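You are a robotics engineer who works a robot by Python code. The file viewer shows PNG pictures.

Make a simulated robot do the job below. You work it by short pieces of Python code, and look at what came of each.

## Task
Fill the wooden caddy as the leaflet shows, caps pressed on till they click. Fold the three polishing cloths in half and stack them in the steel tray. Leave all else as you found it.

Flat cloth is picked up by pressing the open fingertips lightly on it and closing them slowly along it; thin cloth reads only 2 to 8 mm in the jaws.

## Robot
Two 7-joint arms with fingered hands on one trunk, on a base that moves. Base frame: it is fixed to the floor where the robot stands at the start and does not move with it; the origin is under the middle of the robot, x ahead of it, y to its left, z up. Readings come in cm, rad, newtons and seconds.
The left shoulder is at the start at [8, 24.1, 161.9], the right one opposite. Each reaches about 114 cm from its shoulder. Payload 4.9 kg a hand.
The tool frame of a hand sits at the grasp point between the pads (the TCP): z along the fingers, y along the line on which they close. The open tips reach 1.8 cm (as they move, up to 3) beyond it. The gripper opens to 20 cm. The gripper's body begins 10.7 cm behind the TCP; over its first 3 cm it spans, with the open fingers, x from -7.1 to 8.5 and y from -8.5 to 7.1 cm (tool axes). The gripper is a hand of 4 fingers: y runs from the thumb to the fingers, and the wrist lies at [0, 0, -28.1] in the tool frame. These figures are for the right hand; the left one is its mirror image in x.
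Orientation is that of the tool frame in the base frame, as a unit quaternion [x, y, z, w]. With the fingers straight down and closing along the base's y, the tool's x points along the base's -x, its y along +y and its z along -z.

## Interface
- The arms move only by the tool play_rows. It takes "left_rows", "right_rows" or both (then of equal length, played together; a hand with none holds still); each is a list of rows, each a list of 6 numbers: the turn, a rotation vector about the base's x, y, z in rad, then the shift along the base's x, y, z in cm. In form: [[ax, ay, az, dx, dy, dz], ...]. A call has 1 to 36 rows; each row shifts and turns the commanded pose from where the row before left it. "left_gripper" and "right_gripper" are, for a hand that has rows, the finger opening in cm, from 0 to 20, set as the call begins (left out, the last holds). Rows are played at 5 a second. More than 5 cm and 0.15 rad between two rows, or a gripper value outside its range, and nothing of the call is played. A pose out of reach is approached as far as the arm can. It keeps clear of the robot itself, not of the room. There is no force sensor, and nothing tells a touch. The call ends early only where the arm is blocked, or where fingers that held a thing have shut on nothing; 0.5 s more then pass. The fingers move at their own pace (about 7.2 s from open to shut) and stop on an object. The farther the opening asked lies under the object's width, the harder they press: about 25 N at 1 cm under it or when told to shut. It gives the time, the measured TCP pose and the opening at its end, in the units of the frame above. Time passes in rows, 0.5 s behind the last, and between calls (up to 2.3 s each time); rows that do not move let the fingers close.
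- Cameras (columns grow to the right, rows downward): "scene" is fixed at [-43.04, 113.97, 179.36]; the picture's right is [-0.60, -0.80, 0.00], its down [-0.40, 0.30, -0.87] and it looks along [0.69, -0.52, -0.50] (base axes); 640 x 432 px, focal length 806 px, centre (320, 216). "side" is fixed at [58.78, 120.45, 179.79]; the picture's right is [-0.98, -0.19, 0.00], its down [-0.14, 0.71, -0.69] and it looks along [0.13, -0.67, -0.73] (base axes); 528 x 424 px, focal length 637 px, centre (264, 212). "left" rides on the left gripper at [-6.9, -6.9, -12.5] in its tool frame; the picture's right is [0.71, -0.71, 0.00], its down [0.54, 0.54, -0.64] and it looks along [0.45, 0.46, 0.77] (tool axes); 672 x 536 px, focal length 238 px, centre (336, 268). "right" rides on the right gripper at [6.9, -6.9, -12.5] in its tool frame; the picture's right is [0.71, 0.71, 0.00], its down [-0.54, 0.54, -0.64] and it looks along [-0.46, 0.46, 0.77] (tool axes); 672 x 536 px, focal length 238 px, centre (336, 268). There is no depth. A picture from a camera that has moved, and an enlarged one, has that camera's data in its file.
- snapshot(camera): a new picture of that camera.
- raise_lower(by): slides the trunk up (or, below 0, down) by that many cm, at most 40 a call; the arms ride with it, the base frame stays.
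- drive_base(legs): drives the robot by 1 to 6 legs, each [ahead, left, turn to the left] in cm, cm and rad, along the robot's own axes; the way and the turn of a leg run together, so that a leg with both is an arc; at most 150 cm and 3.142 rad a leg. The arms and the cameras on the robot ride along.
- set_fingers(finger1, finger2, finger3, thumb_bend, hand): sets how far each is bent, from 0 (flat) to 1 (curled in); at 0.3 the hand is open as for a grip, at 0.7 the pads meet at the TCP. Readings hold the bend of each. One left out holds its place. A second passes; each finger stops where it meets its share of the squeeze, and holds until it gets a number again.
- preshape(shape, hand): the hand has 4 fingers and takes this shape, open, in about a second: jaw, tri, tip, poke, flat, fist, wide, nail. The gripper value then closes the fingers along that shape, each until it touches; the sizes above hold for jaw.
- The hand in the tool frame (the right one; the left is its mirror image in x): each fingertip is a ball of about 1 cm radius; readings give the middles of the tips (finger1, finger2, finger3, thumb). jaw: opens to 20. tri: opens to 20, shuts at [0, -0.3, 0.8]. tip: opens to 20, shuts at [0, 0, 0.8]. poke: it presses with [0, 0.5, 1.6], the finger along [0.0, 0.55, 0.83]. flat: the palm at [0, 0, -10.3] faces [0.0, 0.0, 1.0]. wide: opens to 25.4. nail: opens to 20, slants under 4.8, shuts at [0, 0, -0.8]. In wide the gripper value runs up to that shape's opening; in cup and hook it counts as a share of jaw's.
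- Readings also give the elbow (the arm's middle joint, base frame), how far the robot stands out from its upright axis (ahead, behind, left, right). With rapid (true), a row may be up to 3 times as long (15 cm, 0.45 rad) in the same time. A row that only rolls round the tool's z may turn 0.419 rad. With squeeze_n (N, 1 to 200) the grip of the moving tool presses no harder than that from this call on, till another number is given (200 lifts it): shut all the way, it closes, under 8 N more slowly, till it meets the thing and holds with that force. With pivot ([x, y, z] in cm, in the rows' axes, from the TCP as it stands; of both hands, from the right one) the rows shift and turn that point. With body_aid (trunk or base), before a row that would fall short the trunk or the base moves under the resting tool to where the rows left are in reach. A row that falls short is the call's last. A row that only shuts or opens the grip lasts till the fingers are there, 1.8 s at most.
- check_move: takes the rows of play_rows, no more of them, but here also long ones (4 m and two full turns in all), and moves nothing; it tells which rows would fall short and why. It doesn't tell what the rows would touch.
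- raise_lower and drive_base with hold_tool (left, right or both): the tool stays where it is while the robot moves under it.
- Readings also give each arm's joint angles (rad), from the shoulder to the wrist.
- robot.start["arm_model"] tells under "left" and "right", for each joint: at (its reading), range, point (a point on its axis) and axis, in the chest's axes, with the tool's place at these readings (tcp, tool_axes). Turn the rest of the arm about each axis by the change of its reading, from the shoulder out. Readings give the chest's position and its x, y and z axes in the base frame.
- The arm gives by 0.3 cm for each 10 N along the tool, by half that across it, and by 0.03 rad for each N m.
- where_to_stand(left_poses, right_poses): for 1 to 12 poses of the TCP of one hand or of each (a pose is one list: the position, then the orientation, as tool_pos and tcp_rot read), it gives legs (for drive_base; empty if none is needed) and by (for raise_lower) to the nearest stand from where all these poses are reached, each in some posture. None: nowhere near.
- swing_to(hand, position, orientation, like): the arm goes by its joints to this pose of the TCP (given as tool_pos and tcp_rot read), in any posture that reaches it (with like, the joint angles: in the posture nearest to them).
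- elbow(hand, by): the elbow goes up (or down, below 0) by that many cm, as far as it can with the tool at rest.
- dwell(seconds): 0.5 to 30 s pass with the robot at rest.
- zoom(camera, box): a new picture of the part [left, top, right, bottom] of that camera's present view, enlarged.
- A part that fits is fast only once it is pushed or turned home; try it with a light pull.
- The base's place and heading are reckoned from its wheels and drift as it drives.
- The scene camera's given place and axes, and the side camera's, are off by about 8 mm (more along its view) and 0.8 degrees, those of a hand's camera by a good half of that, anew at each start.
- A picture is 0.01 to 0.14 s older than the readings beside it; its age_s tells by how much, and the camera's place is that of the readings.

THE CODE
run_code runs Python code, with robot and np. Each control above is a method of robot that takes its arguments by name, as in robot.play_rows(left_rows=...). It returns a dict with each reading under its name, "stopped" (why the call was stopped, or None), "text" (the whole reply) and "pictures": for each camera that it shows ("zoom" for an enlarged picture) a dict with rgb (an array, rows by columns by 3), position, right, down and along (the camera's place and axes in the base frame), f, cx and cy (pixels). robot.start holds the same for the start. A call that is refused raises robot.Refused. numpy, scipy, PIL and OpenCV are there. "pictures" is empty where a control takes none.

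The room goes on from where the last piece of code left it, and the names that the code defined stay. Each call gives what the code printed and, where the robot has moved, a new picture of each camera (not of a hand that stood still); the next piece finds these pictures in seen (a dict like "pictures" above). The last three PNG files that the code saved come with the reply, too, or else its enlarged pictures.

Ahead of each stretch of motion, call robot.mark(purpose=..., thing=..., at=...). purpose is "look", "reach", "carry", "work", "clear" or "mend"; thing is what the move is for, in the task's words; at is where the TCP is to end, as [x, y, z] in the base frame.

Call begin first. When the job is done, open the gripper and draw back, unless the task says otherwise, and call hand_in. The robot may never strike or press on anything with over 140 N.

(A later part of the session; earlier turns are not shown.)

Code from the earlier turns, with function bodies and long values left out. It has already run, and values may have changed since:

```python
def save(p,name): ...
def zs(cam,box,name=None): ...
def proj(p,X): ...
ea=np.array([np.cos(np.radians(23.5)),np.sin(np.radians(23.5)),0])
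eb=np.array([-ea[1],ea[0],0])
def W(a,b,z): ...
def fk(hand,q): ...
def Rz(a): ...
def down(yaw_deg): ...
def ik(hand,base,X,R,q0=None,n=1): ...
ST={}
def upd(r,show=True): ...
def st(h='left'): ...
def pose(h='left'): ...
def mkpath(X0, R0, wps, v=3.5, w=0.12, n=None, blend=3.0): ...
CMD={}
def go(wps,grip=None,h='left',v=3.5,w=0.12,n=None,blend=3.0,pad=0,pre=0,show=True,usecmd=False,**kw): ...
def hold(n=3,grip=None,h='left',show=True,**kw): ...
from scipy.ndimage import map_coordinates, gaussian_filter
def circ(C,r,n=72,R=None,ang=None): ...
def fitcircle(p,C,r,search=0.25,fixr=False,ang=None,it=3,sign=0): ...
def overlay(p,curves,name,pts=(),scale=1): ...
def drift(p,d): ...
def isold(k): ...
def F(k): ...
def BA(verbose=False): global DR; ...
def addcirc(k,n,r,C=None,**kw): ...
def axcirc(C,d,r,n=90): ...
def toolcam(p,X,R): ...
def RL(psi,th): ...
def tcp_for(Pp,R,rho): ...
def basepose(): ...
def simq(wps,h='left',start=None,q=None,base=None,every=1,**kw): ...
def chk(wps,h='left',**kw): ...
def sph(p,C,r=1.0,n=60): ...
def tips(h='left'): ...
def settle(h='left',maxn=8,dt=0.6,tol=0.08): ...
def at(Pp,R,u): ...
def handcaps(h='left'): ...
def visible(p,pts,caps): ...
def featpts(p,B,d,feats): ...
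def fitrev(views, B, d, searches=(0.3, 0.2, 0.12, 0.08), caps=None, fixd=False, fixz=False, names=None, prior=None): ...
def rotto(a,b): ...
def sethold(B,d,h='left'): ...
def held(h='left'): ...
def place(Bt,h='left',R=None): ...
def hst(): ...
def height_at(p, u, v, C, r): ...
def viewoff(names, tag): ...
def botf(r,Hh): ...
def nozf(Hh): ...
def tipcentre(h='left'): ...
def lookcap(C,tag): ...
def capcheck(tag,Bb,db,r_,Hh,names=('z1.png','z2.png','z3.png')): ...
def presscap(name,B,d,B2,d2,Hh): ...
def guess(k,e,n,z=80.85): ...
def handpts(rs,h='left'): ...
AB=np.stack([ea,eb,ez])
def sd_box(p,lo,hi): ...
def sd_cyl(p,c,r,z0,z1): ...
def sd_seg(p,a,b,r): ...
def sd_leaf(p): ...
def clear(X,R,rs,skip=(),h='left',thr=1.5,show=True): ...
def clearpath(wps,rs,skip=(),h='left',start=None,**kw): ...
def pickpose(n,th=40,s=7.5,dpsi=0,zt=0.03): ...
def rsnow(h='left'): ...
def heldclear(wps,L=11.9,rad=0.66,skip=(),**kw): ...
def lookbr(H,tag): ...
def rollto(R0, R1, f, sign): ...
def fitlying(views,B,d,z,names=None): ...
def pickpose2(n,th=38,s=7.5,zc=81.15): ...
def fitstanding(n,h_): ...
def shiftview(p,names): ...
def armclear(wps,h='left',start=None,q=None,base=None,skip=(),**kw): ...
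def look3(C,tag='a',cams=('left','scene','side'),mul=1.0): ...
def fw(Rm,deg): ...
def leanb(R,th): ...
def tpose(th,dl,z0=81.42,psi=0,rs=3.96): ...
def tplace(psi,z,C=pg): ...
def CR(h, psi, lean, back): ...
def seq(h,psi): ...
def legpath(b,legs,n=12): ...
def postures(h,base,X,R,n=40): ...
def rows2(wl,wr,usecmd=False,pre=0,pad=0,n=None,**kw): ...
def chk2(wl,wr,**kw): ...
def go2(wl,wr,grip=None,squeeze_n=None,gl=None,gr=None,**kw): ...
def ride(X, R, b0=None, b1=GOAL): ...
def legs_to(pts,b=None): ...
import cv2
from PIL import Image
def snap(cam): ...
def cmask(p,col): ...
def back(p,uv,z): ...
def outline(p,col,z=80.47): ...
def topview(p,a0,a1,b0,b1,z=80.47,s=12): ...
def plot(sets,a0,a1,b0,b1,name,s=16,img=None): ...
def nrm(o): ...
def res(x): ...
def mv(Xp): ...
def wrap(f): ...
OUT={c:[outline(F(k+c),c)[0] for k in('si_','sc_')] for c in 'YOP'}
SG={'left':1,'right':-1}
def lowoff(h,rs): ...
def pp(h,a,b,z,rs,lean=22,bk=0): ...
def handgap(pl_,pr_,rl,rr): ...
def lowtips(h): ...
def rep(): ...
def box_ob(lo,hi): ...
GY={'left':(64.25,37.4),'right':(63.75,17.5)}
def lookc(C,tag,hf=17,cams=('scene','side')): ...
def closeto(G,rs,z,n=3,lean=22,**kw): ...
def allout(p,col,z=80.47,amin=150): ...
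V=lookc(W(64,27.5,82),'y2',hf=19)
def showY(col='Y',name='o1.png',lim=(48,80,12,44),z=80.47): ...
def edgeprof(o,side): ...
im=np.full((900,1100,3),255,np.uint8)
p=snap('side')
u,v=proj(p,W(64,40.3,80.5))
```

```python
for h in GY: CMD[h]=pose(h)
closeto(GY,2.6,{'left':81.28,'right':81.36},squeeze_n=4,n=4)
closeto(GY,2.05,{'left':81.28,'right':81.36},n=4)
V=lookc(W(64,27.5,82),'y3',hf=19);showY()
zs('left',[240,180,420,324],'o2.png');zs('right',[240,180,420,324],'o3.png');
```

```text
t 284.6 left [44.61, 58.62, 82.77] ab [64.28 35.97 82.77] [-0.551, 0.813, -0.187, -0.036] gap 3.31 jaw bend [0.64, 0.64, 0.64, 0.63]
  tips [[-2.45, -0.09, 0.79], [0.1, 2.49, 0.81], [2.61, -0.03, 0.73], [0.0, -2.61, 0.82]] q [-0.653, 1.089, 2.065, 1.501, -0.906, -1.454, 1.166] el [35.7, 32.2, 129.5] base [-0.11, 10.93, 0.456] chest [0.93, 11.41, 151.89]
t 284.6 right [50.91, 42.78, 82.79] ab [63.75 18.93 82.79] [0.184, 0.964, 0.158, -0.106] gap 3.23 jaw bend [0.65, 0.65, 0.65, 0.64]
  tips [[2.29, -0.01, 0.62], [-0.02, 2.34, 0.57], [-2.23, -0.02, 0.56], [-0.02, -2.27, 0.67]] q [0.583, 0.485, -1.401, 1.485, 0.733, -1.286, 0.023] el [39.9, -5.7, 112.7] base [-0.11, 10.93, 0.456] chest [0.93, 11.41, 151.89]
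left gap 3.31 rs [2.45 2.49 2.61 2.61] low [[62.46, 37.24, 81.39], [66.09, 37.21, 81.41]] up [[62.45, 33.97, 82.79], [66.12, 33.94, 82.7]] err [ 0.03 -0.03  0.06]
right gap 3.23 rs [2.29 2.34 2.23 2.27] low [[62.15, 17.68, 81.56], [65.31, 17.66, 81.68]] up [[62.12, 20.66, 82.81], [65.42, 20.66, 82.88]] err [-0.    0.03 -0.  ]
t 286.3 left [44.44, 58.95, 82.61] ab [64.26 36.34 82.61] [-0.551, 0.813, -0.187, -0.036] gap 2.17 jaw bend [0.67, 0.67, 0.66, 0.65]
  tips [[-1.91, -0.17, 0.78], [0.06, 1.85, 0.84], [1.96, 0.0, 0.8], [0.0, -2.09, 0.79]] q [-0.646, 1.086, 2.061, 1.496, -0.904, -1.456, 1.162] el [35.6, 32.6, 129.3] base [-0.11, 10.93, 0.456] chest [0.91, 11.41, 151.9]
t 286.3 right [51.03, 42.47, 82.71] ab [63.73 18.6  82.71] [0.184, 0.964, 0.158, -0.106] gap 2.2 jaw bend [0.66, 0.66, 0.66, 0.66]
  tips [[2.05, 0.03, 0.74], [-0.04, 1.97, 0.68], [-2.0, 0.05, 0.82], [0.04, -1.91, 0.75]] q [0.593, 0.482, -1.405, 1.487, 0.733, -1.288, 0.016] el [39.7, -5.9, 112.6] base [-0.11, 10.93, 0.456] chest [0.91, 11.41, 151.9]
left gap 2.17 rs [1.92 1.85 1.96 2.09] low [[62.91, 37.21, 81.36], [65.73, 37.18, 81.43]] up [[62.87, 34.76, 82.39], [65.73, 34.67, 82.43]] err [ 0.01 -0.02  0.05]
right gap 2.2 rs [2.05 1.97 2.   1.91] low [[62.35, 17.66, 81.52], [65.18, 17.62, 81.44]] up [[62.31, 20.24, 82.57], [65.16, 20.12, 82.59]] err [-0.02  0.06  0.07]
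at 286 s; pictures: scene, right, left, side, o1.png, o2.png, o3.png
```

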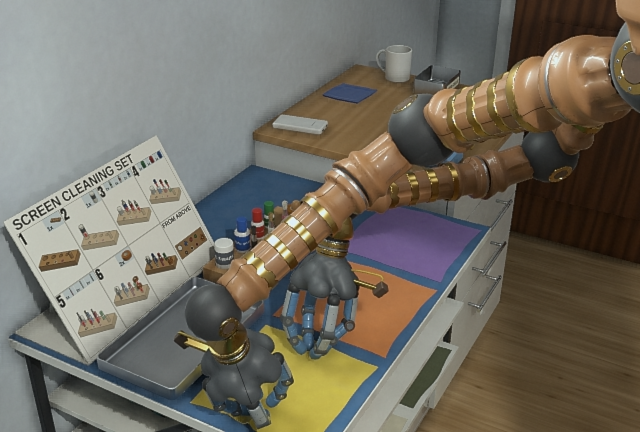

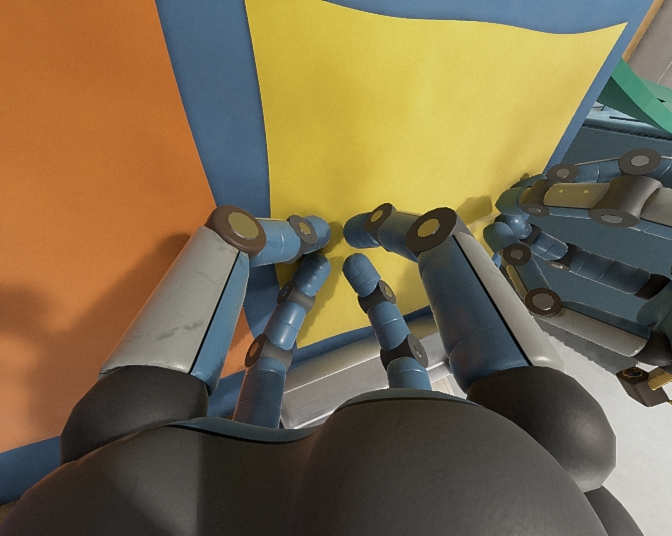

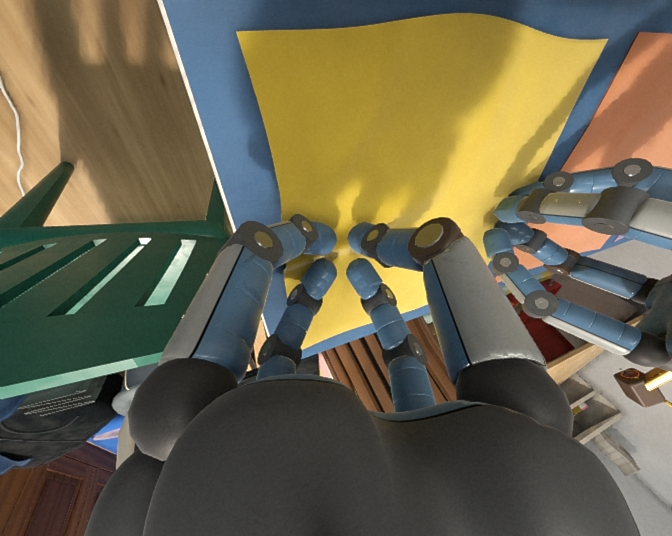

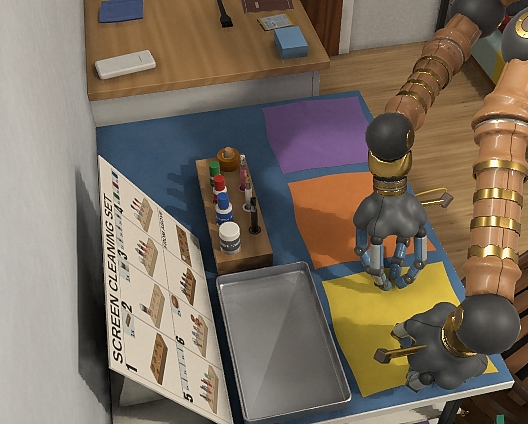

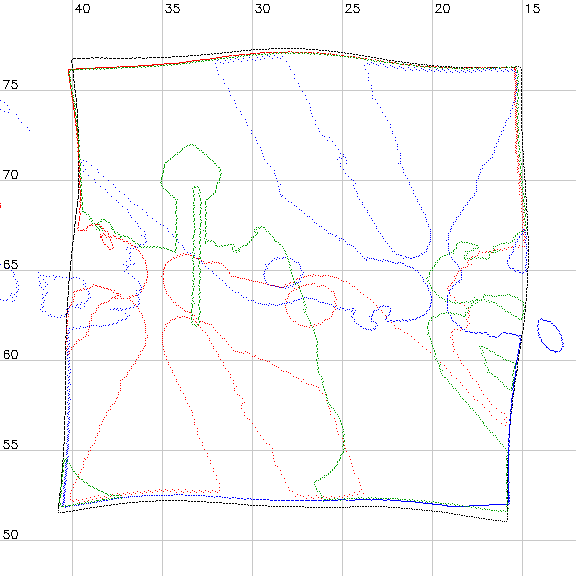

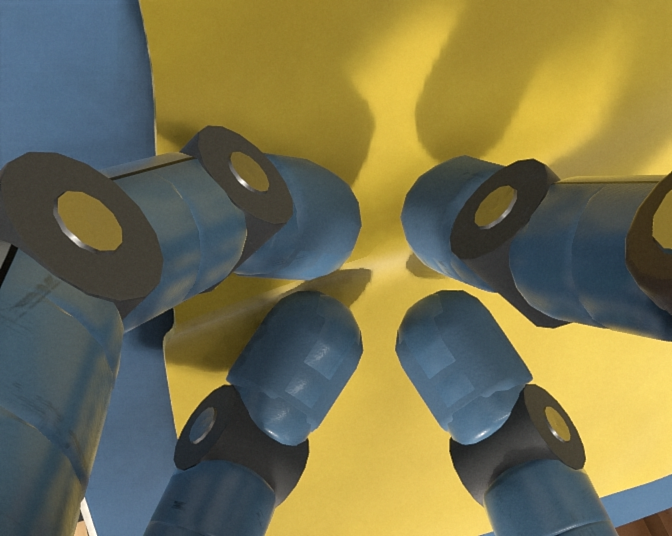

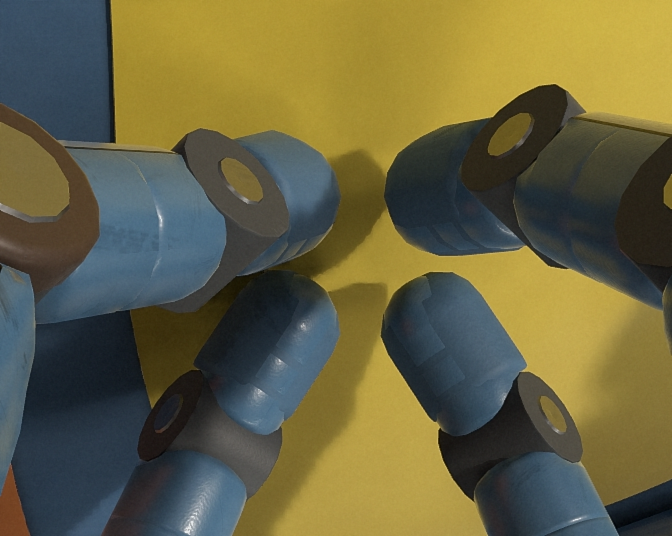

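```python
rs0=5.6
GY={'left':(64.1,37.5),'right':(64.0,17.3)}
print(handgap(pp('left',*GY['left'],82,rs0),pp('right',*GY['right'],82,rs0),rs0,rs0))
robot.mark(purpose='mend',thing='yellow polishing cloth',at=list(pp('left',*GY['left'],81.4,rs0)[0]))
w_={h:[(pose(h)[0]+[0,0,1.3],None),pp(h,*GY[h],82.3,rs0)] for h in GY}
go2(w_['left'],w_['right'],grip=2*rs0-2,n=8,blend=0.5);rep()
ZT={'left':81.38,'right':81.46}
go2([pp('left',*GY['left'],ZT['left'],rs0)],[pp('right',*GY['right'],ZT['right'],rs0)],n=3,usecmd=True);rep()
def edges(col='Y',bs=(38,35,20,17),lim=(48,80),z=80.47):
    out=[]
    for cam,sd in(('left',1),('right',-1)):
        p=snap(cam);img=np.stack([gaussian_filter(np.asarray(p['rgb'],float)[...,k],0.7) for k in range(3)],-1);m=cmask(p,col);o=[]
        for b in bs:
            aa=np.arange(lim[0],lim[1],0.02);uv=proj(p,np.outer(aa,ea)+b*eb+[0,0,z])
            ok=(uv[:,0]>1)&(uv[:,0]<670)&(uv[:,1]>1)&(uv[:,1]<534);mm=np.zeros(len(aa),bool);mm[ok]=m[uv[ok,1].astype(int),uv[ok,0].astype(int)]
            if not mm.any(): o.append(np.nan);continue
            j=np.where(mm)[0][-1 if sd>0 else 0];s_=slice(max(j-20,0),j+20)
            val=np.stack([map_coordinates(img[...,k],[uv[s_,1]-.5,uv[s_,0]-.5],order=1,mode='nearest') for k in range(3)],1);g=np.linalg.norm(np.gradient(val,axis=0),axis=1)**3
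            o.append((aa[s_]*g).sum()/g.sum())
        out.append(o)
    out=np.array(out);print('far ',out[0].round(2),' near',out[1].round(2),' len',(out[0]-out[1]).round(2),' mid',out.mean(0).round(2));return out
E0=edges()
```

```text
2.6866798716497184
t 288.5 left [45.13, 56.89, 84.48] ab [64.07 34.18 84.48] [-0.554, 0.81, -0.186, -0.035] gap 9.35 jaw bend [0.51, 0.52, 0.52, 0.51]
  tips [[-5.64, 0.02, 0.8], [0.0, 5.59, 0.75], [5.59, -0.06, 0.76], [-0.06, -5.57, 0.79]] q [-0.705, 1.119, 2.072, 1.562, -0.906, -1.47, 1.178] el [36.0, 30.1, 130.6] base [-0.11, 10.93, 0.456] chest [0.95, 11.44, 151.89]
t 288.5 right [50.52, 44.44, 84.44] ab [64.05 20.61 84.44] [0.181, 0.965, 0.156, -0.107] gap 9.23 jaw bend [0.52, 0.52, 0.52, 0.52]
  tips [[5.61, 0.05, 0.8], [0.01, 5.58, 0.81], [-5.59, -0.08, 0.76], [0.0, -5.59, 0.83]] q [0.522, 0.508, -1.368, 1.492, 0.745, -1.307, 0.056] el [40.8, -4.5, 113.3] base [-0.11, 10.93, 0.456] chest [0.95, 11.44, 151.89]
left gap 9.35 rs [5.64 5.59 5.59 5.57] low [[60.1, 37.55, 82.31], [68.03, 37.61, 82.25]] up [[60.18, 30.17, 85.26], [68.07, 30.28, 85.19]] err [-0.03  0.05 -0.05]
right gap 9.23 rs [5.61 5.58 5.59 5.59] low [[60.11, 17.23, 82.2], [67.96, 17.19, 82.24]] up [[60.1, 24.6, 85.19], [67.97, 24.6, 85.15]] err [ 0.05 -0.06 -0.09]
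t 289.3 left [45.2, 56.9, 83.66] ab [64.14 34.16 83.66] [-0.554, 0.81, -0.187, -0.034] gap 9.35 jaw bend [0.52, 0.52, 0.52, 0.51]
  tips [[-5.64, 0.02, 0.8], [0.0, 5.59, 0.75], [5.59, -0.06, 0.76], [-0.06, -5.57, 0.79]] q [-0.7, 1.108, 2.075, 1.541, -0.899, -1.456, 1.183] el [35.8, 30.4, 130.1] base [-0.1, 10.93, 0.456] chest [0.92, 11.4, 151.91]
t 289.3 right [50.5, 44.36, 83.7] ab [64.   20.54 83.7 ] [0.181, 0.965, 0.155, -0.107] gap 9.2 jaw bend [0.52, 0.52, 0.52, 0.52]
  tips [[5.61, 0.05, 0.8], [0.01, 5.58, 0.81], [-5.59, -0.08, 0.76], [-0.04, -5.5, 0.81]] q [0.517, 0.506, -1.368, 1.473, 0.744, -1.295, 0.047] el [40.7, -4.3, 113.2] base [-0.1, 10.93, 0.456] chest [0.92, 11.4, 151.91]
left gap 9.35 rs [5.64 5.59 5.59 5.57] low [[60.18, 37.53, 81.48], [68.1, 37.59, 81.43]] up [[60.25, 30.15, 84.44], [68.14, 30.27, 84.39]] err [0.04 0.03 0.05]
right gap 9.2 rs [5.61 5.58 5.59 5.5 ] low [[60.15, 17.19, 81.5], [67.91, 17.12, 81.5]] up [[60.05, 24.54, 84.44], [67.92, 24.53, 84.4]] err [ 0.   -0.13  0.01]
far  [76.66 76.72 76.27 76.2 ]  near [52.09 52.39 52.23 52.38]  len [24.57 24.34 24.05 23.82]  mid [64.38 64.56 64.25 64.29]
at 289 s; pictures: scene, right, left, side
```

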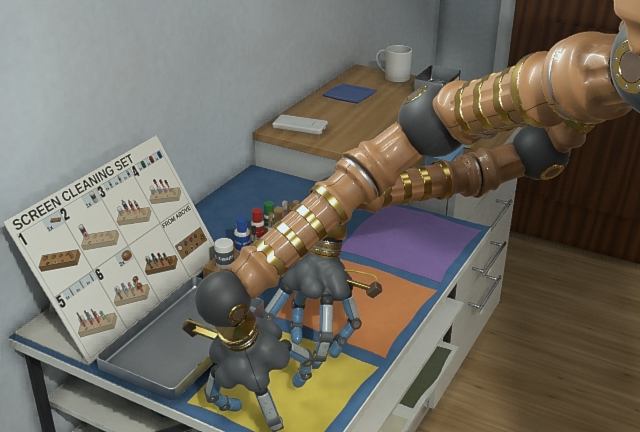

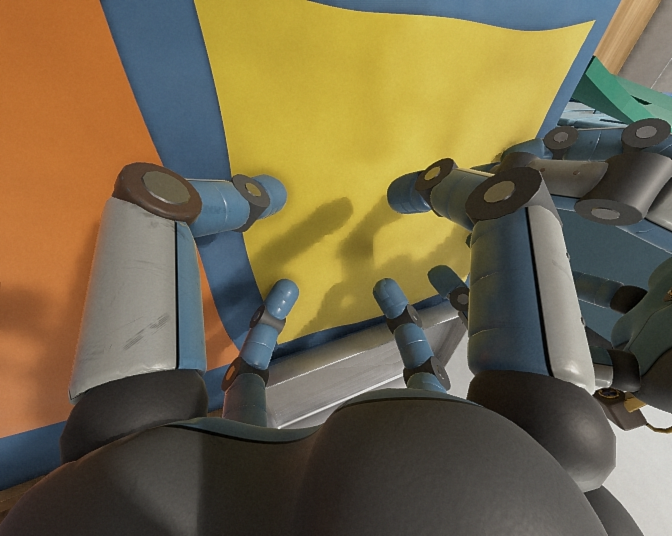

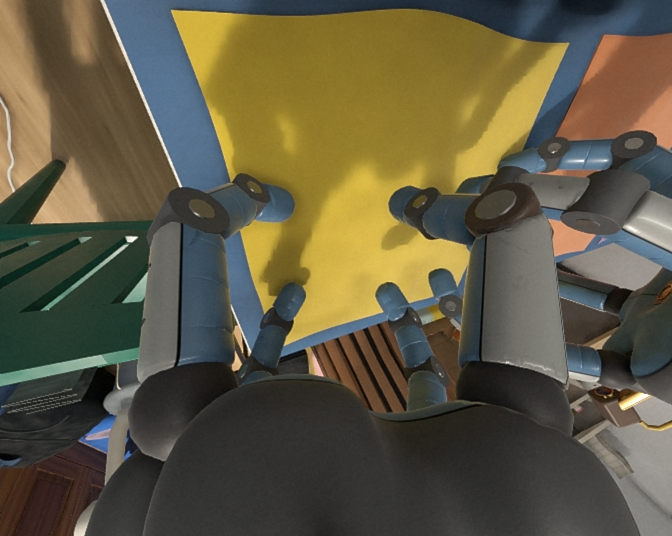

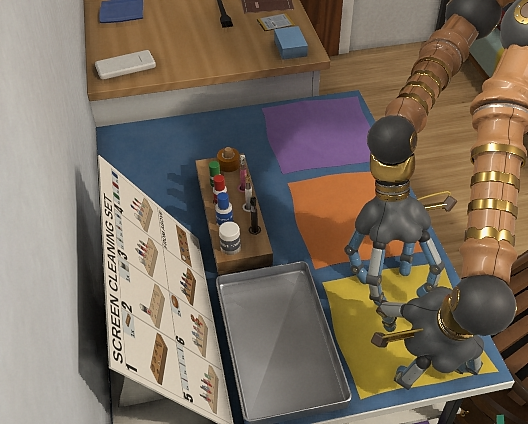

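```python
robot.mark(purpose='work',thing='yellow polishing cloth',at=list(pp('left',*GY['left'],81.4,1.6)[0]))
closeto(GY,5.0,ZT,squeeze_n=3,n=4);E1=edges();print(E1-E0)
```

```text
STOPPED: stopped in row 2 (right hand): the held thing left the tool; the commanded pose is now the measured one
t 290.8 left [45.12, 57.01, 83.51] ab [64.11 34.29 83.51] [-0.554, 0.81, -0.186, -0.035] gap 7.83 jaw bend [0.54, 0.54, 0.54, 0.54]
  tips [[-4.91, 0.0, 0.78], [-0.01, 4.89, 0.74], [4.97, 0.01, 0.8], [0.0, -4.92, 0.82]] q [-0.696, 1.105, 2.075, 1.538, -0.899, -1.456, 1.183] el [35.7, 30.5, 130.0] base [-0.11, 10.93, 0.456] chest [0.93, 11.43, 151.89]
t 290.8 right [50.54, 44.31, 83.54] ab [64.02 20.48 83.54] [0.181, 0.965, 0.156, -0.107] gap 7.98 jaw bend [0.54, 0.54, 0.54, 0.54]
  tips [[4.97, 0.0, 0.72], [-0.01, 4.87, 0.76], [-4.89, 0.03, 0.79], [0.0, -4.88, 0.78]] q [0.522, 0.503, -1.368, 1.473, 0.742, -1.292, 0.044] el [40.6, -4.4, 113.1] base [-0.11, 10.93, 0.456] chest [0.93, 11.43, 151.89]
left gap 7.83 rs [4.91 4.89 4.97 4.92] low [[60.65, 37.22, 81.54], [67.57, 37.24, 81.49]] up [[60.6, 30.72, 84.07], [67.6, 30.77, 84.04]] err [ 0.01 -0.23  0.06]
right gap 7.98 rs [4.97 4.87 4.89 4.88] low [[60.58, 17.55, 81.54], [67.51, 17.6, 81.53]] up [[60.49, 24.0, 84.18], [67.45, 23.97, 84.11]] err [0.02 0.2  0.01]
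far  [76.66 76.72 76.26 76.2 ]  near [52.11 52.41 52.07 52.37]  len [24.55 24.31 24.2  23.83]  mid [64.38 64.56 64.17 64.28]
[[-0.01 -0.01 -0.01 -0.  ]
 [ 0.02  0.02 -0.16 -0.01]]
at 291 s; pictures: scene, right, left, side
```

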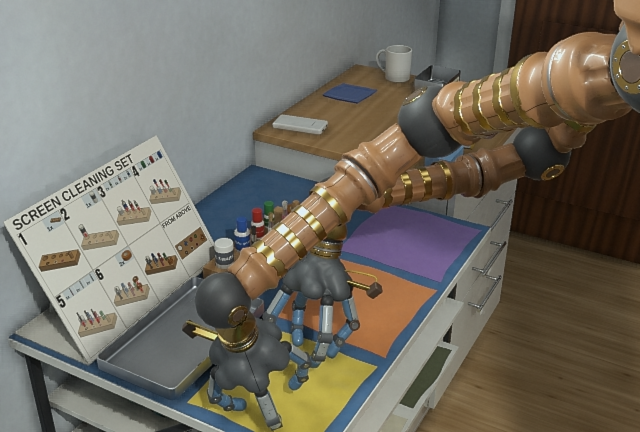

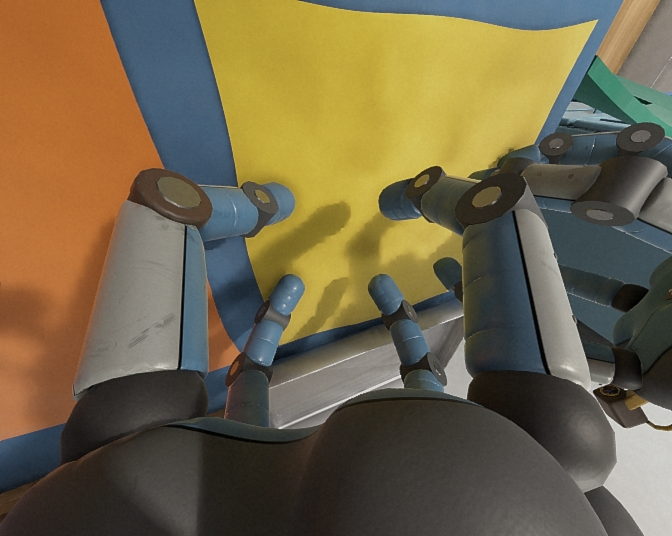

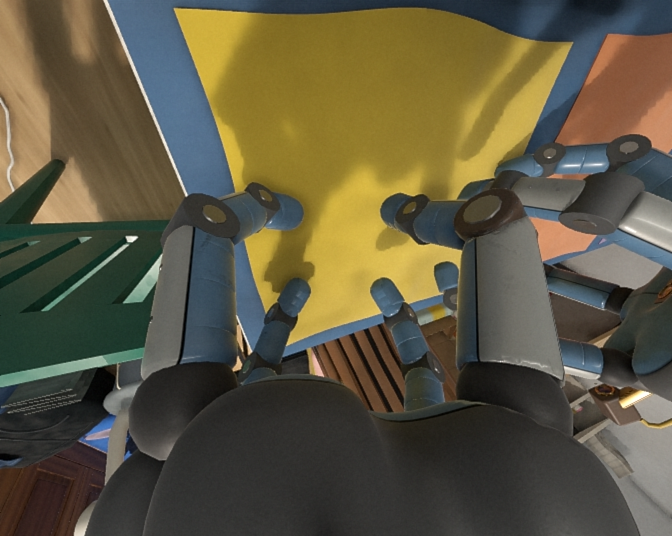

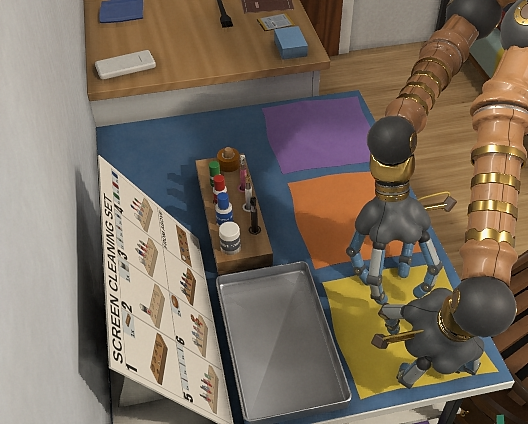

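```python
GY={'left':(64.2,37.25),'right':(64.1,17.55)}
ZT={'left':81.05,'right':81.12}
go2([pp('left',*GY['left'],ZT['left'],4.93)],[pp('right',*GY['right'],ZT['right'],4.9)],n=2);rep()
E1=edges()
closeto(GY,4.35,{h:ZT[h]+0.05 for h in ZT},squeeze_n=8,n=2);E2=edges();print(E2-E1)
```

```text
t 291.6 left [45.15, 57.13, 83.35] ab [64.19 34.39 83.35] [-0.555, 0.811, -0.184, -0.036] gap 7.9 jaw bend [0.55, 0.55, 0.54, 0.54]
  tips [[-4.73, 0.05, 0.7], [0.08, 4.92, 0.77], [5.02, 0.04, 0.77], [0.0, -4.92, 0.82]] q [-0.693, 1.101, 2.072, 1.527, -0.902, -1.449, 1.192] el [35.7, 30.6, 129.9] base [-0.11, 10.93, 0.456] chest [0.79, 11.36, 151.91]
t 291.6 right [50.56, 44.3, 83.49] ab [64.03 20.47 83.49] [0.182, 0.965, 0.153, -0.109] gap 7.94 jaw bend [0.54, 0.54, 0.54, 0.54]
  tips [[4.97, 0.0, 0.72], [-0.01, 4.87, 0.76], [-4.89, 0.03, 0.79], [0.0, -4.88, 0.78]] q [0.513, 0.506, -1.363, 1.463, 0.747, -1.292, 0.045] el [40.7, -4.2, 113.2] base [-0.11, 10.93, 0.456] chest [0.79, 11.36, 151.91]
left gap 7.9 rs [4.73 4.92 5.02 4.92] low [[60.63, 37.27, 81.38], [67.48, 37.29, 81.45]] up [[60.62, 30.82, 83.94], [67.68, 30.87, 83.86]] err [-0.01  0.07  0.25]
right gap 7.94 rs [4.97 4.87 4.89 4.88] low [[60.58, 17.53, 81.52], [67.51, 17.58, 81.46]] up [[60.51, 23.98, 84.14], [67.47, 23.95, 84.03]] err [-0.07  0.    0.33]
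far  [76.64 76.71 76.25 76.19]  near [52.11 52.41 52.05 52.34]  len [24.53 24.29 24.19 23.85]  mid [64.38 64.56 64.15 64.27]
t 292.5 left [45.05, 57.49, 83.08] ab [64.24 34.76 83.08] [-0.555, 0.81, -0.184, -0.036] gap 6.69 jaw bend [0.58, 0.58, 0.58, 0.57]
  tips [[-4.03, -0.11, 0.69], [0.13, 4.13, 0.66], [4.16, -0.04, 0.69], [0.0, -4.11, 0.65]] q [-0.686, 1.096, 2.07, 1.524, -0.897, -1.452, 1.185] el [35.6, 31.0, 129.7] base [-0.1, 10.93, 0.456] chest [0.95, 11.42, 151.87]
t 292.5 right [50.77, 43.97, 83.06] ab [64.09 20.08 83.06] [0.183, 0.965, 0.155, -0.107] gap 6.46 jaw bend [0.61, 0.61, 0.61, 0.57]
  tips [[3.42, 0.06, 0.45], [0.01, 3.42, 0.5], [-3.48, 0.03, 0.53], [-0.1, -3.73, 0.61]] q [0.527, 0.499, -1.368, 1.463, 0.742, -1.288, 0.037] el [40.5, -4.5, 113.0] base [-0.1, 10.93, 0.456] chest [0.95, 11.42, 151.87]
left gap 6.69 rs [4.03 4.13 4.16 4.11] low [[61.21, 37.13, 81.43], [67.15, 37.1, 81.41]] up [[61.34, 31.73, 83.54], [67.16, 31.83, 83.54]] err [0.04 0.06 0.09]
right gap 6.46 rs [3.42 3.42 3.48 3.73] low [[61.52, 17.79, 81.5], [66.57, 18.01, 81.66]] up [[61.72, 22.53, 83.56], [66.5, 22.52, 83.49]] err [-0.01 -0.02 -0.  ]
far  [76.52 76.65 76.26 76.2 ]  near [52.04 52.37 52.68 52.53]  len [24.48 24.28 23.59 23.67]  mid [64.28 64.51 64.47 64.37]
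[[-0.12 -0.06  0.02  0.01]
 [-0.07 -0.04  0.62  0.19]]
at 293 s; pictures: scene, right, left, side
```

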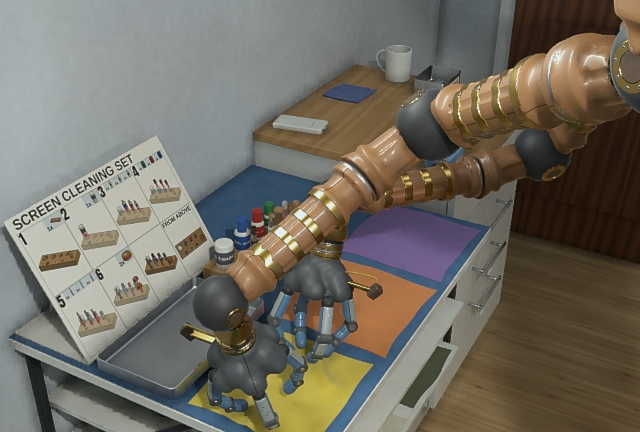

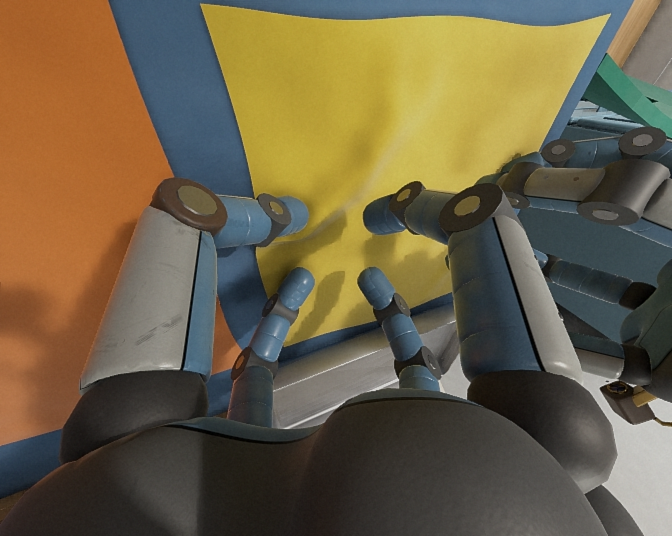

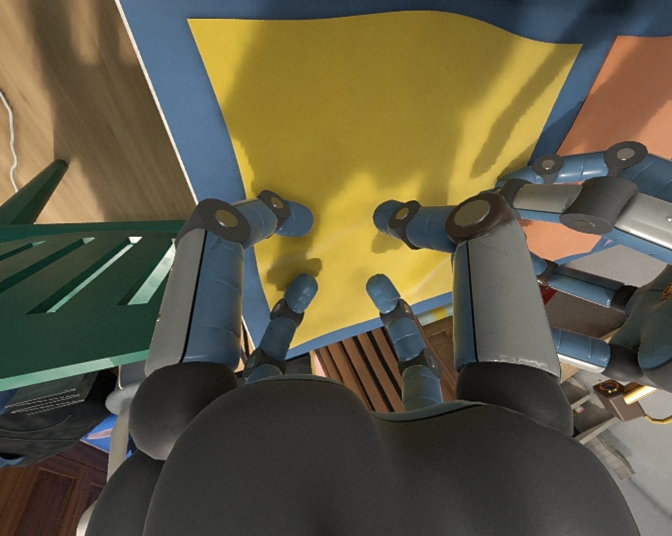

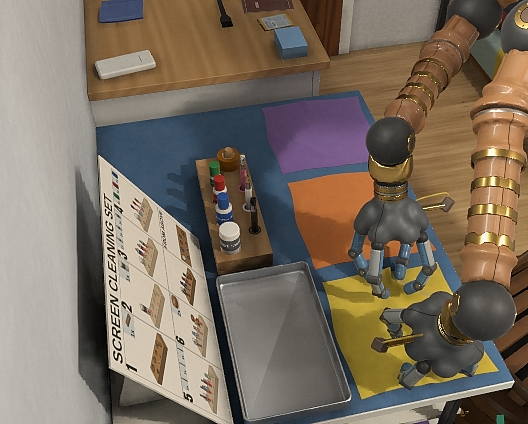

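```python
rs0=5.45;LN=13
GY={'left':(64.25,38.2),'right':(64.1,16.9)}
print(handgap(pp('left',*GY['left'],82,rs0,LN),pp('right',*GY['right'],82,rs0,LN),rs0,rs0))
w_={h:[(pose(h)[0]+[0,0,1.0],None),pp(h,*GY[h],82.5,rs0,LN)] for h in GY}
chk2(w_['left'],w_['right'],n=6,blend=0.5)
robot.mark(purpose='mend',thing='yellow polishing cloth',at=list(w_['left'][-1][0]))
go2(w_['left'],w_['right'],grip=2*rs0-2,n=6,blend=0.5);rep()
V=lookc(W(64,27.5,82),'y4',hf=19);showY(lim=(48,80,12,44));edges();
```

```text
1.903087323349867
6 rows: every row is in reach
left fingertips at the last pose, as now bent (base frame): [[46.8, 60.9, 82.7], [41.4, 58.6, 82.7], [43.6, 53.2, 84.0], [49.2, 55.6, 84.0]]
right fingertips at the last pose, as now bent (base frame): [[47.1, 45.8, 84.2], [52.0, 47.9, 84.2], [54.2, 43.1, 82.9], [49.1, 40.9, 82.9]]
t 294.5 left [45.14, 57.29, 84.07] ab [64.24 34.54 84.07] [-0.558, 0.821, -0.115, -0.022] gap 8.89 jaw bend [0.52, 0.52, 0.52, 0.52]
  tips [[-5.5, 0.07, 0.82], [-0.02, 5.48, 0.81], [5.38, -0.05, 0.78], [0.03, -5.46, 0.86]] q [-0.798, 1.105, 2.049, 1.59, -0.93, -1.365, 1.251] el [35.0, 26.7, 130.1] base [-0.11, 10.93, 0.456] chest [0.96, 11.43, 151.89]
t 294.5 right [50.63, 44.38, 84.21] ab [64.13 20.51 84.21] [0.184, 0.976, 0.097, -0.065] gap 8.82 jaw bend [0.52, 0.52, 0.52, 0.53]
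  tips [[5.44, -0.01, 0.85], [0.02, 5.4, 0.79], [-5.47, 0.02, 0.75], [-0.04, -5.42, 0.93]] q [0.414, 0.564, -1.36, 1.461, 0.681, -1.393, 0.166] el [42.5, -1.9, 114.6] base [-0.11, 10.93, 0.456] chest [0.96, 11.43, 151.89]
left gap 8.89 rs [5.5  5.48 5.38 5.46] low [[60.39, 38.14, 82.38], [68.09, 38.17, 82.36]] up [[60.46, 30.63, 84.21], [68.07, 30.56, 84.14]] err [-0.01 -0.09 -0.08]
right gap 8.82 rs [5.44 5.4  5.47 5.42] low [[60.33, 16.96, 82.4], [68.02, 16.94, 82.59]] up [[60.26, 24.43, 84.27], [67.92, 24.43, 84.34]] err [0.03 0.04 0.06]
far  [76.63 76.71 76.28 76.21]  near [52.05 52.38 52.22 52.28]  len [24.58 24.32 24.06 23.93]  mid [64.34 64.54 64.25 64.25]
at 295 s; pictures: scene, right, left, side, o1.png
```

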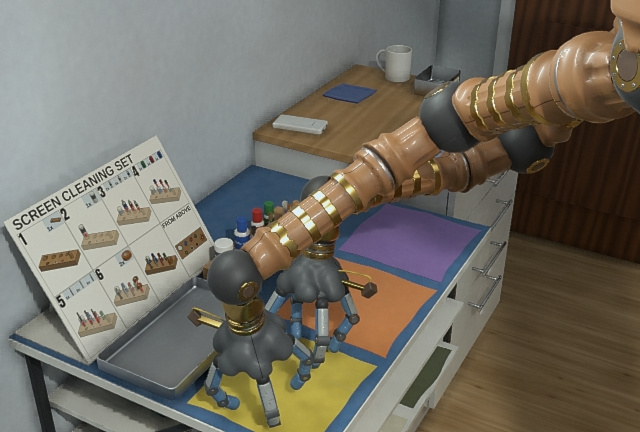

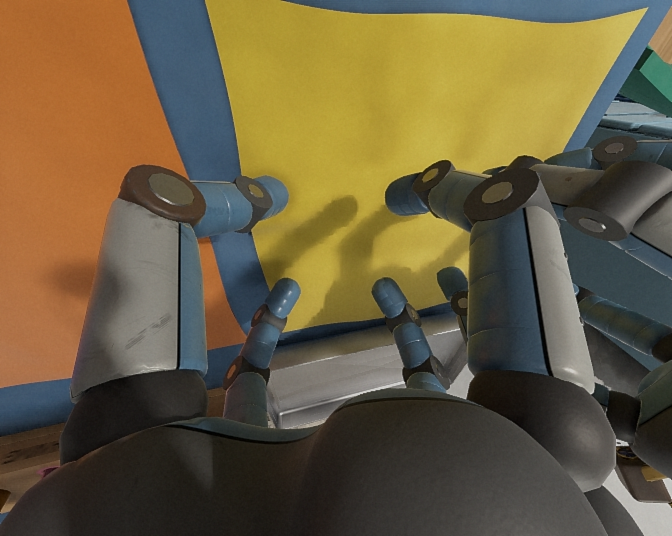

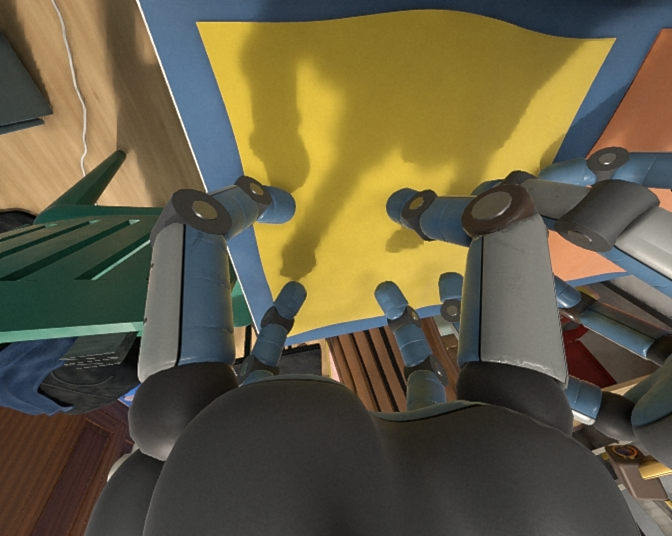

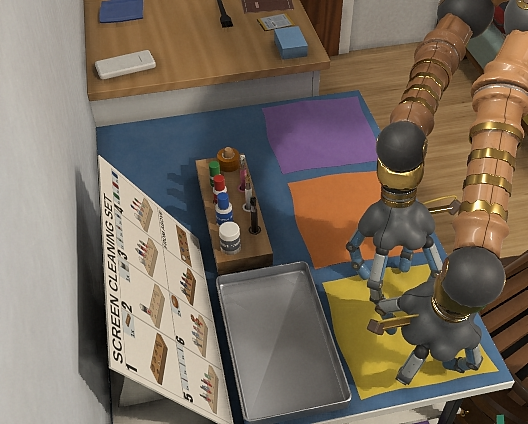

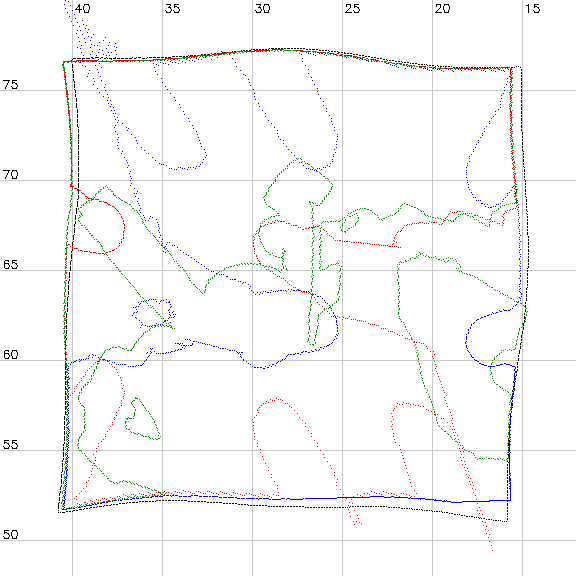

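```python
def sideedge(p,col,aa,b0,sd,z=80.47):
    img=np.stack([gaussian_filter(np.asarray(p['rgb'],float)[...,k],0.7) for k in range(3)],-1);m=cmask(p,col);o=[]
    for a in aa:
        bb=b0+sd*np.arange(-1.8,1.8,0.02);uv=proj(p,a*ea+np.outer(bb,eb)+[0,0,z]);Hh,Ww=m.shape
        if uv.min()<1 or uv[:,0].max()>Ww-2 or uv[:,1].max()>Hh-2: o.append(np.nan);continue
        mm=m[uv[:,1].astype(int),uv[:,0].astype(int)]
        if not mm.any(): o.append(np.nan);continue
        j=np.where(mm)[0][-1];s_=slice(max(j-12,0),j+12)
        val=np.stack([map_coordinates(img[...,k],[uv[s_,1]-.5,uv[s_,0]-.5],order=1,mode='nearest') for k in range(3)],1);g=np.linalg.norm(np.gradient(val,axis=0),axis=1)**3
        o.append((bb[s_]*g).sum()/g.sum())
    return np.array(o)
aa=np.arange(57,72,1.);print(aa)
pl,prr=snap('left'),snap('right')
print('L left',sideedge(pl,'Y',aa,40.2,1));print('L side',sideedge(V[1],'Y',aa,40.2,1));print('L scene',sideedge(V[0],'Y',aa,40.2,1))
print('R right',sideedge(prr,'Y',aa,15.2,-1));print('R side',sideedge(V[1],'Y',aa,15.2,-1));print('R scene',sideedge(V[0],'Y',aa,15.2,-1))
zs('right',[190,130,390,340],'o1.png');save(V[1],'o2.png');save(V[0],'o3.png')
```

```text
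[57. 58. 59. 60. 61. 62. 63. 64. 65. 66. 67. 68. 69. 70. 71.]
L left [  nan 40.16 40.32 40.37 40.44 40.47 40.46 40.44 40.4  40.36   nan   nan 39.9  40.09 40.07]
L side [40.29 40.29 40.29 40.36 40.42 40.45 40.44 40.39 40.37 40.32 40.28 40.18 40.02   nan   nan]
L scene [  nan   nan   nan   nan   nan   nan   nan   nan   nan 40.35 40.31 40.2  40.01 39.99 40.06]
R right [15.59 15.5  15.38   nan 16.34   nan 15.47 15.05 15.04 15.03 15.09 15.14 15.2    nan   nan]
R side [15.6  15.53 16.59 16.63 15.24 14.85 14.8  16.5    nan   nan   nan 16.73 15.23 15.3  15.38]
R scene [15.62 15.54 15.41 15.32 16.19 15.71   nan   nan 15.42 15.05 15.08 15.24   nan   nan   nan]
at 295 s; pictures: o1.png, o2.png, o3.png
```

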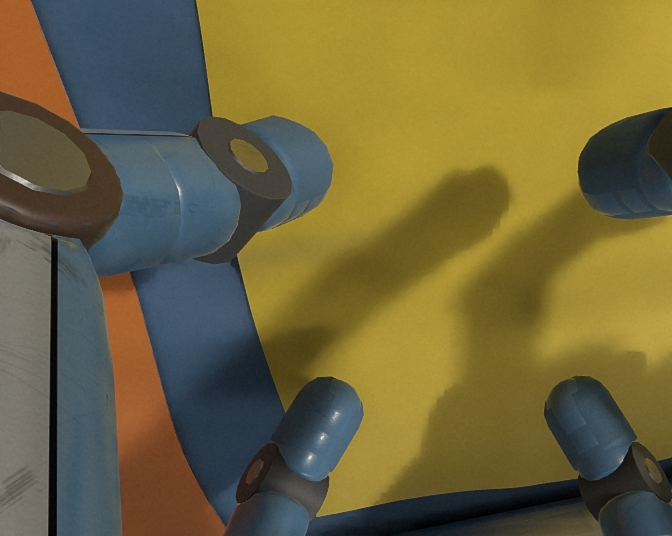

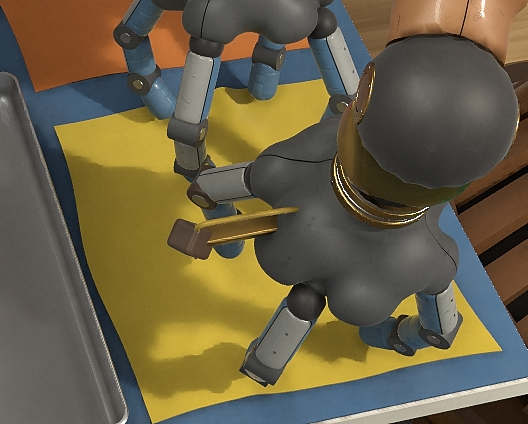

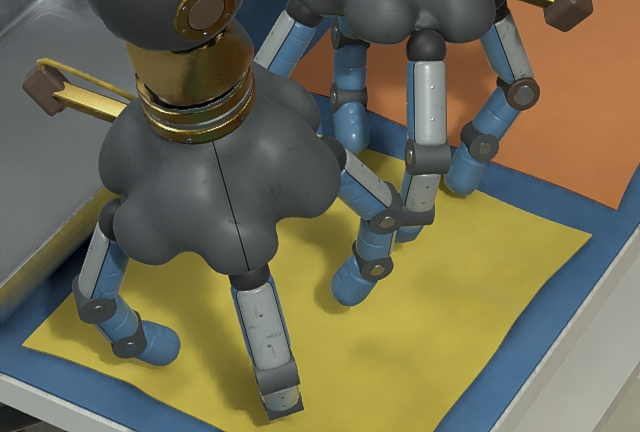

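```python
GY={'left':(64.3,38.4),'right':(64.1,17.12)}
ZT={'left':81.1,'right':81.17}
robot.mark(purpose='work',thing='yellow polishing cloth',at=list(pp('left',*GY['left'],81.4,1.6,LN)[0]))
go2([pp('left',*GY['left'],ZT['left'],rs0,LN)],[pp('right',*GY['right'],ZT['right'],rs0,LN)],n=3);rep()
E1=edges()
closeto(GY,4.1,ZT,squeeze_n=12,n=3,lean=LN);E2=edges();print(E2-E1)
V=lookc(W(64,27.5,82),'y5',hf=19)
```

```text
t 295.6 left [45.0, 57.64, 83.0] ab [64.25 34.92 83.  ] [-0.558, 0.822, -0.109, -0.02] gap 8.89 jaw bend [0.53, 0.53, 0.52, 0.52]
  tips [[-5.34, -0.09, 0.82], [0.14, 5.33, 0.77], [5.38, -0.05, 0.78], [0.03, -5.46, 0.86]] q [-0.791, 1.086, 2.049, 1.564, -0.922, -1.342, 1.262] el [34.7, 27.0, 129.4] base [-0.11, 10.93, 0.456] chest [0.82, 11.3, 151.92]
t 295.6 right [50.47, 44.47, 83.07] ab [64.02 20.66 83.07] [0.185, 0.976, 0.092, -0.063] gap 8.89 jaw bend [0.52, 0.52, 0.52, 0.52]
  tips [[5.44, -0.01, 0.85], [0.02, 5.4, 0.79], [-5.38, 0.01, 0.85], [-0.07, -5.28, 0.79]] q [0.389, 0.564, -1.354, 1.424, 0.675, -1.377, 0.166] el [42.4, -1.3, 114.6] base [-0.11, 10.93, 0.456] chest [0.82, 11.3, 151.92]
left gap 8.89 rs [5.34 5.33 5.38 5.46] low [[60.4, 38.34, 81.43], [68.1, 38.35, 81.39]] up [[60.47, 31.01, 83.08], [68.08, 30.93, 83.02]] err [-0.05  0.09  0.25]
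right gap 8.89 rs [5.44 5.4  5.38 5.28] low [[60.33, 17.14, 81.46], [67.83, 17.15, 81.4]] up [[60.16, 24.59, 83.09], [67.82, 24.57, 83.15]] err [-0.08 -0.04  0.25]
far  [76.63 76.72 76.29 76.23]  near [52.07 52.4  52.23 52.37]  len [24.56 24.31 24.06 23.86]  mid [64.35 64.56 64.26 64.3 ]
t 296.7 left [44.7, 58.46, 82.45] ab [64.3  35.79 82.45] [-0.557, 0.822, -0.112, -0.021] gap 5.89 jaw bend [0.65, 0.65, 0.65, 0.59]
  tips [[-2.67, -0.08, 0.18], [-0.04, 2.76, 0.21], [2.68, -0.02, 0.27], [-0.06, -3.06, 0.38]] q [-0.771, 1.077, 2.047, 1.553, -0.915, -1.347, 1.248] el [34.7, 27.8, 129.0] base [-0.1, 10.94, 0.456] chest [1.01, 11.47, 151.87]
t 296.7 right [50.91, 43.73, 82.55] ab [64.12 19.8  82.55] [0.186, 0.976, 0.091, -0.064] gap 5.93 jaw bend [0.66, 0.66, 0.65, 0.59]
  tips [[2.56, -0.02, 0.23], [-0.02, 2.57, 0.2], [-2.8, -0.04, 0.21], [0.04, -3.13, 0.44]] q [0.415, 0.553, -1.361, 1.428, 0.67, -1.377, 0.148] el [42.2, -2.0, 114.3] base [-0.1, 10.94, 0.456] chest [1.01, 11.47, 151.87]
left gap 5.89 rs [2.67 2.76 2.68 3.06] low [[62.39, 37.68, 81.79], [66.26, 37.52, 81.86]] up [[62.41, 33.87, 82.62], [66.5, 33.63, 82.56]] err [ 0.    0.03 -0.08]
right gap 5.93 rs [2.56 2.57 2.8  3.13] low [[61.88, 17.77, 81.65], [66.07, 17.89, 81.89]] up [[62.3, 21.61, 82.73], [65.96, 21.6, 82.75]] err [ 0.02  0.04 -0.05]
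far  [76.01 76.1  75.27 74.94]  near [52.67 53.01 53.18 52.99]  len [23.34 23.09 22.09 21.95]  mid [64.34 64.56 64.23 63.97]
[[-0.62 -0.61 -1.02 -1.29]
 [ 0.6   0.61  0.95  0.62]]
at 297 s; pictures: scene, right, left, side, 800_zoom.png, 802_zoom.png
```

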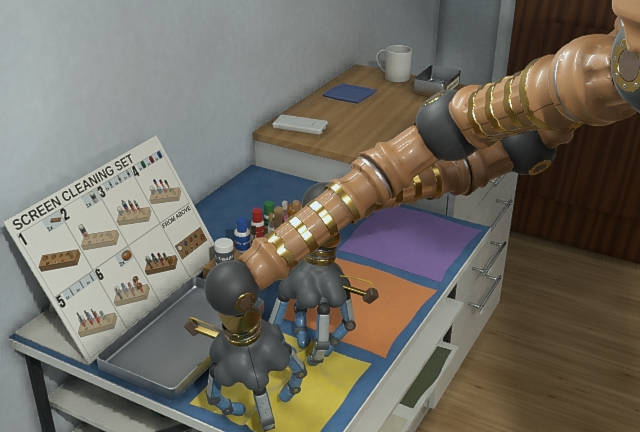

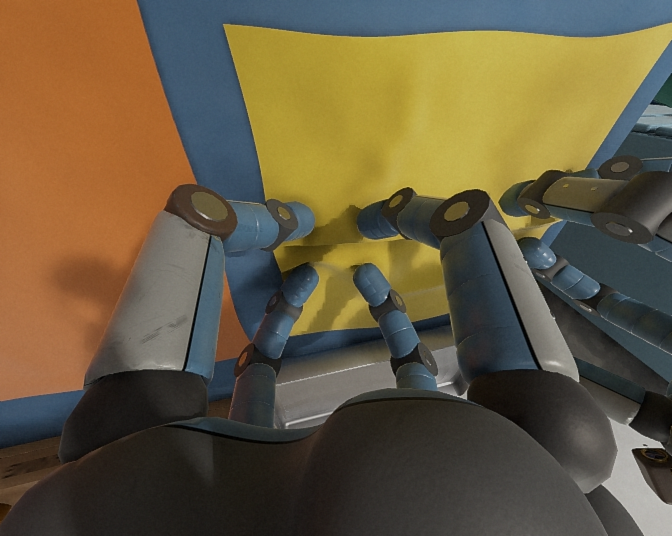

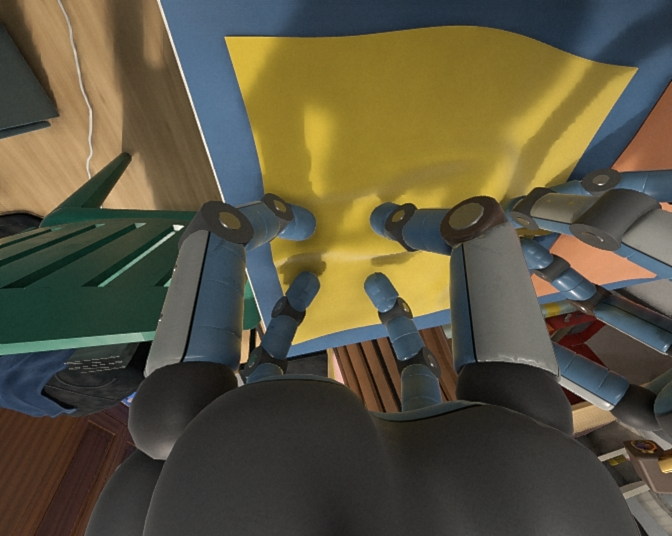

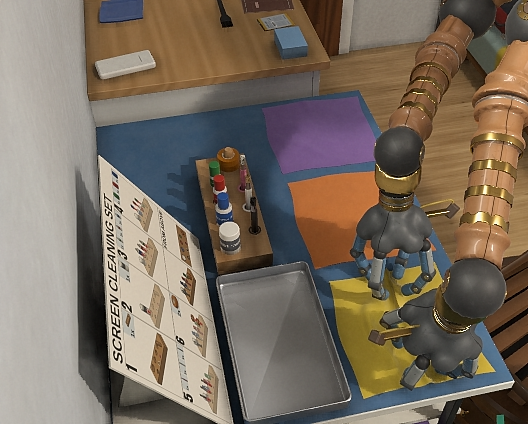

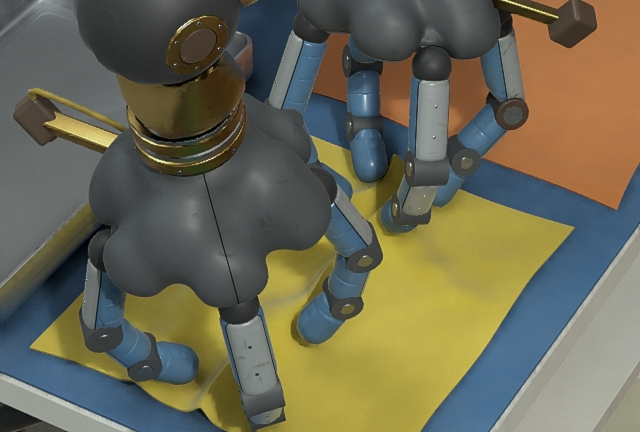

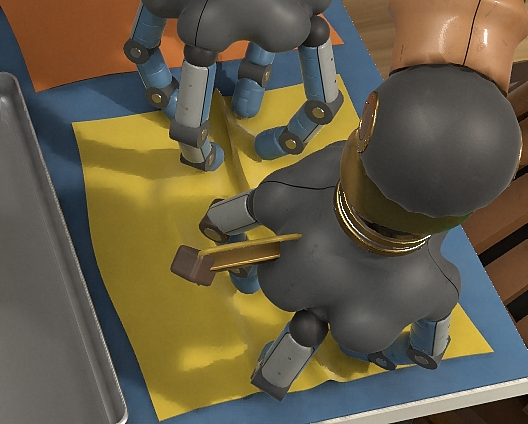

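```python
upd(robot.dwell(seconds=0.8));rep();E2=edges()
def lowmid(h):
    # middle of the lower pair of tips in the tool frame
    R=pose(h)[1];t=np.array(ST[h+'_fingertips']);o=np.argsort(-SG[h]*((t@R.T)@eb));return t[o[:2]].mean(0)
print({h:lowmid(h) for h in GY})
```

```text
left gap 6.12 rs [3.89 3.96 4.06 4.12] low [[61.55, 38.25, 81.44], [67.13, 38.06, 81.35]] up [[61.39, 32.72, 82.67], [67.25, 32.66, 82.68]] err [ 0.01 -0.11  0.26]
right gap 5.36 rs [3.42 3.52 3.38 3.3 ] low [[61.73, 17.65, 81.46], [66.44, 17.59, 81.41]] up [[61.68, 22.31, 82.54], [66.59, 22.31, 82.5]] err [-0.04 -0.    0.07]
far  [76.14 76.17 75.28 74.96]  near [52.56 52.95 53.19 52.99]  len [23.58 23.22 22.09 21.97]  mid [64.35 64.56 64.23 63.98]
{'left': array([-1.97,  1.94,  0.8 ]), 'right': array([-1.69, -1.65,  0.73])}
at 298 s; pictures: scene, side
```

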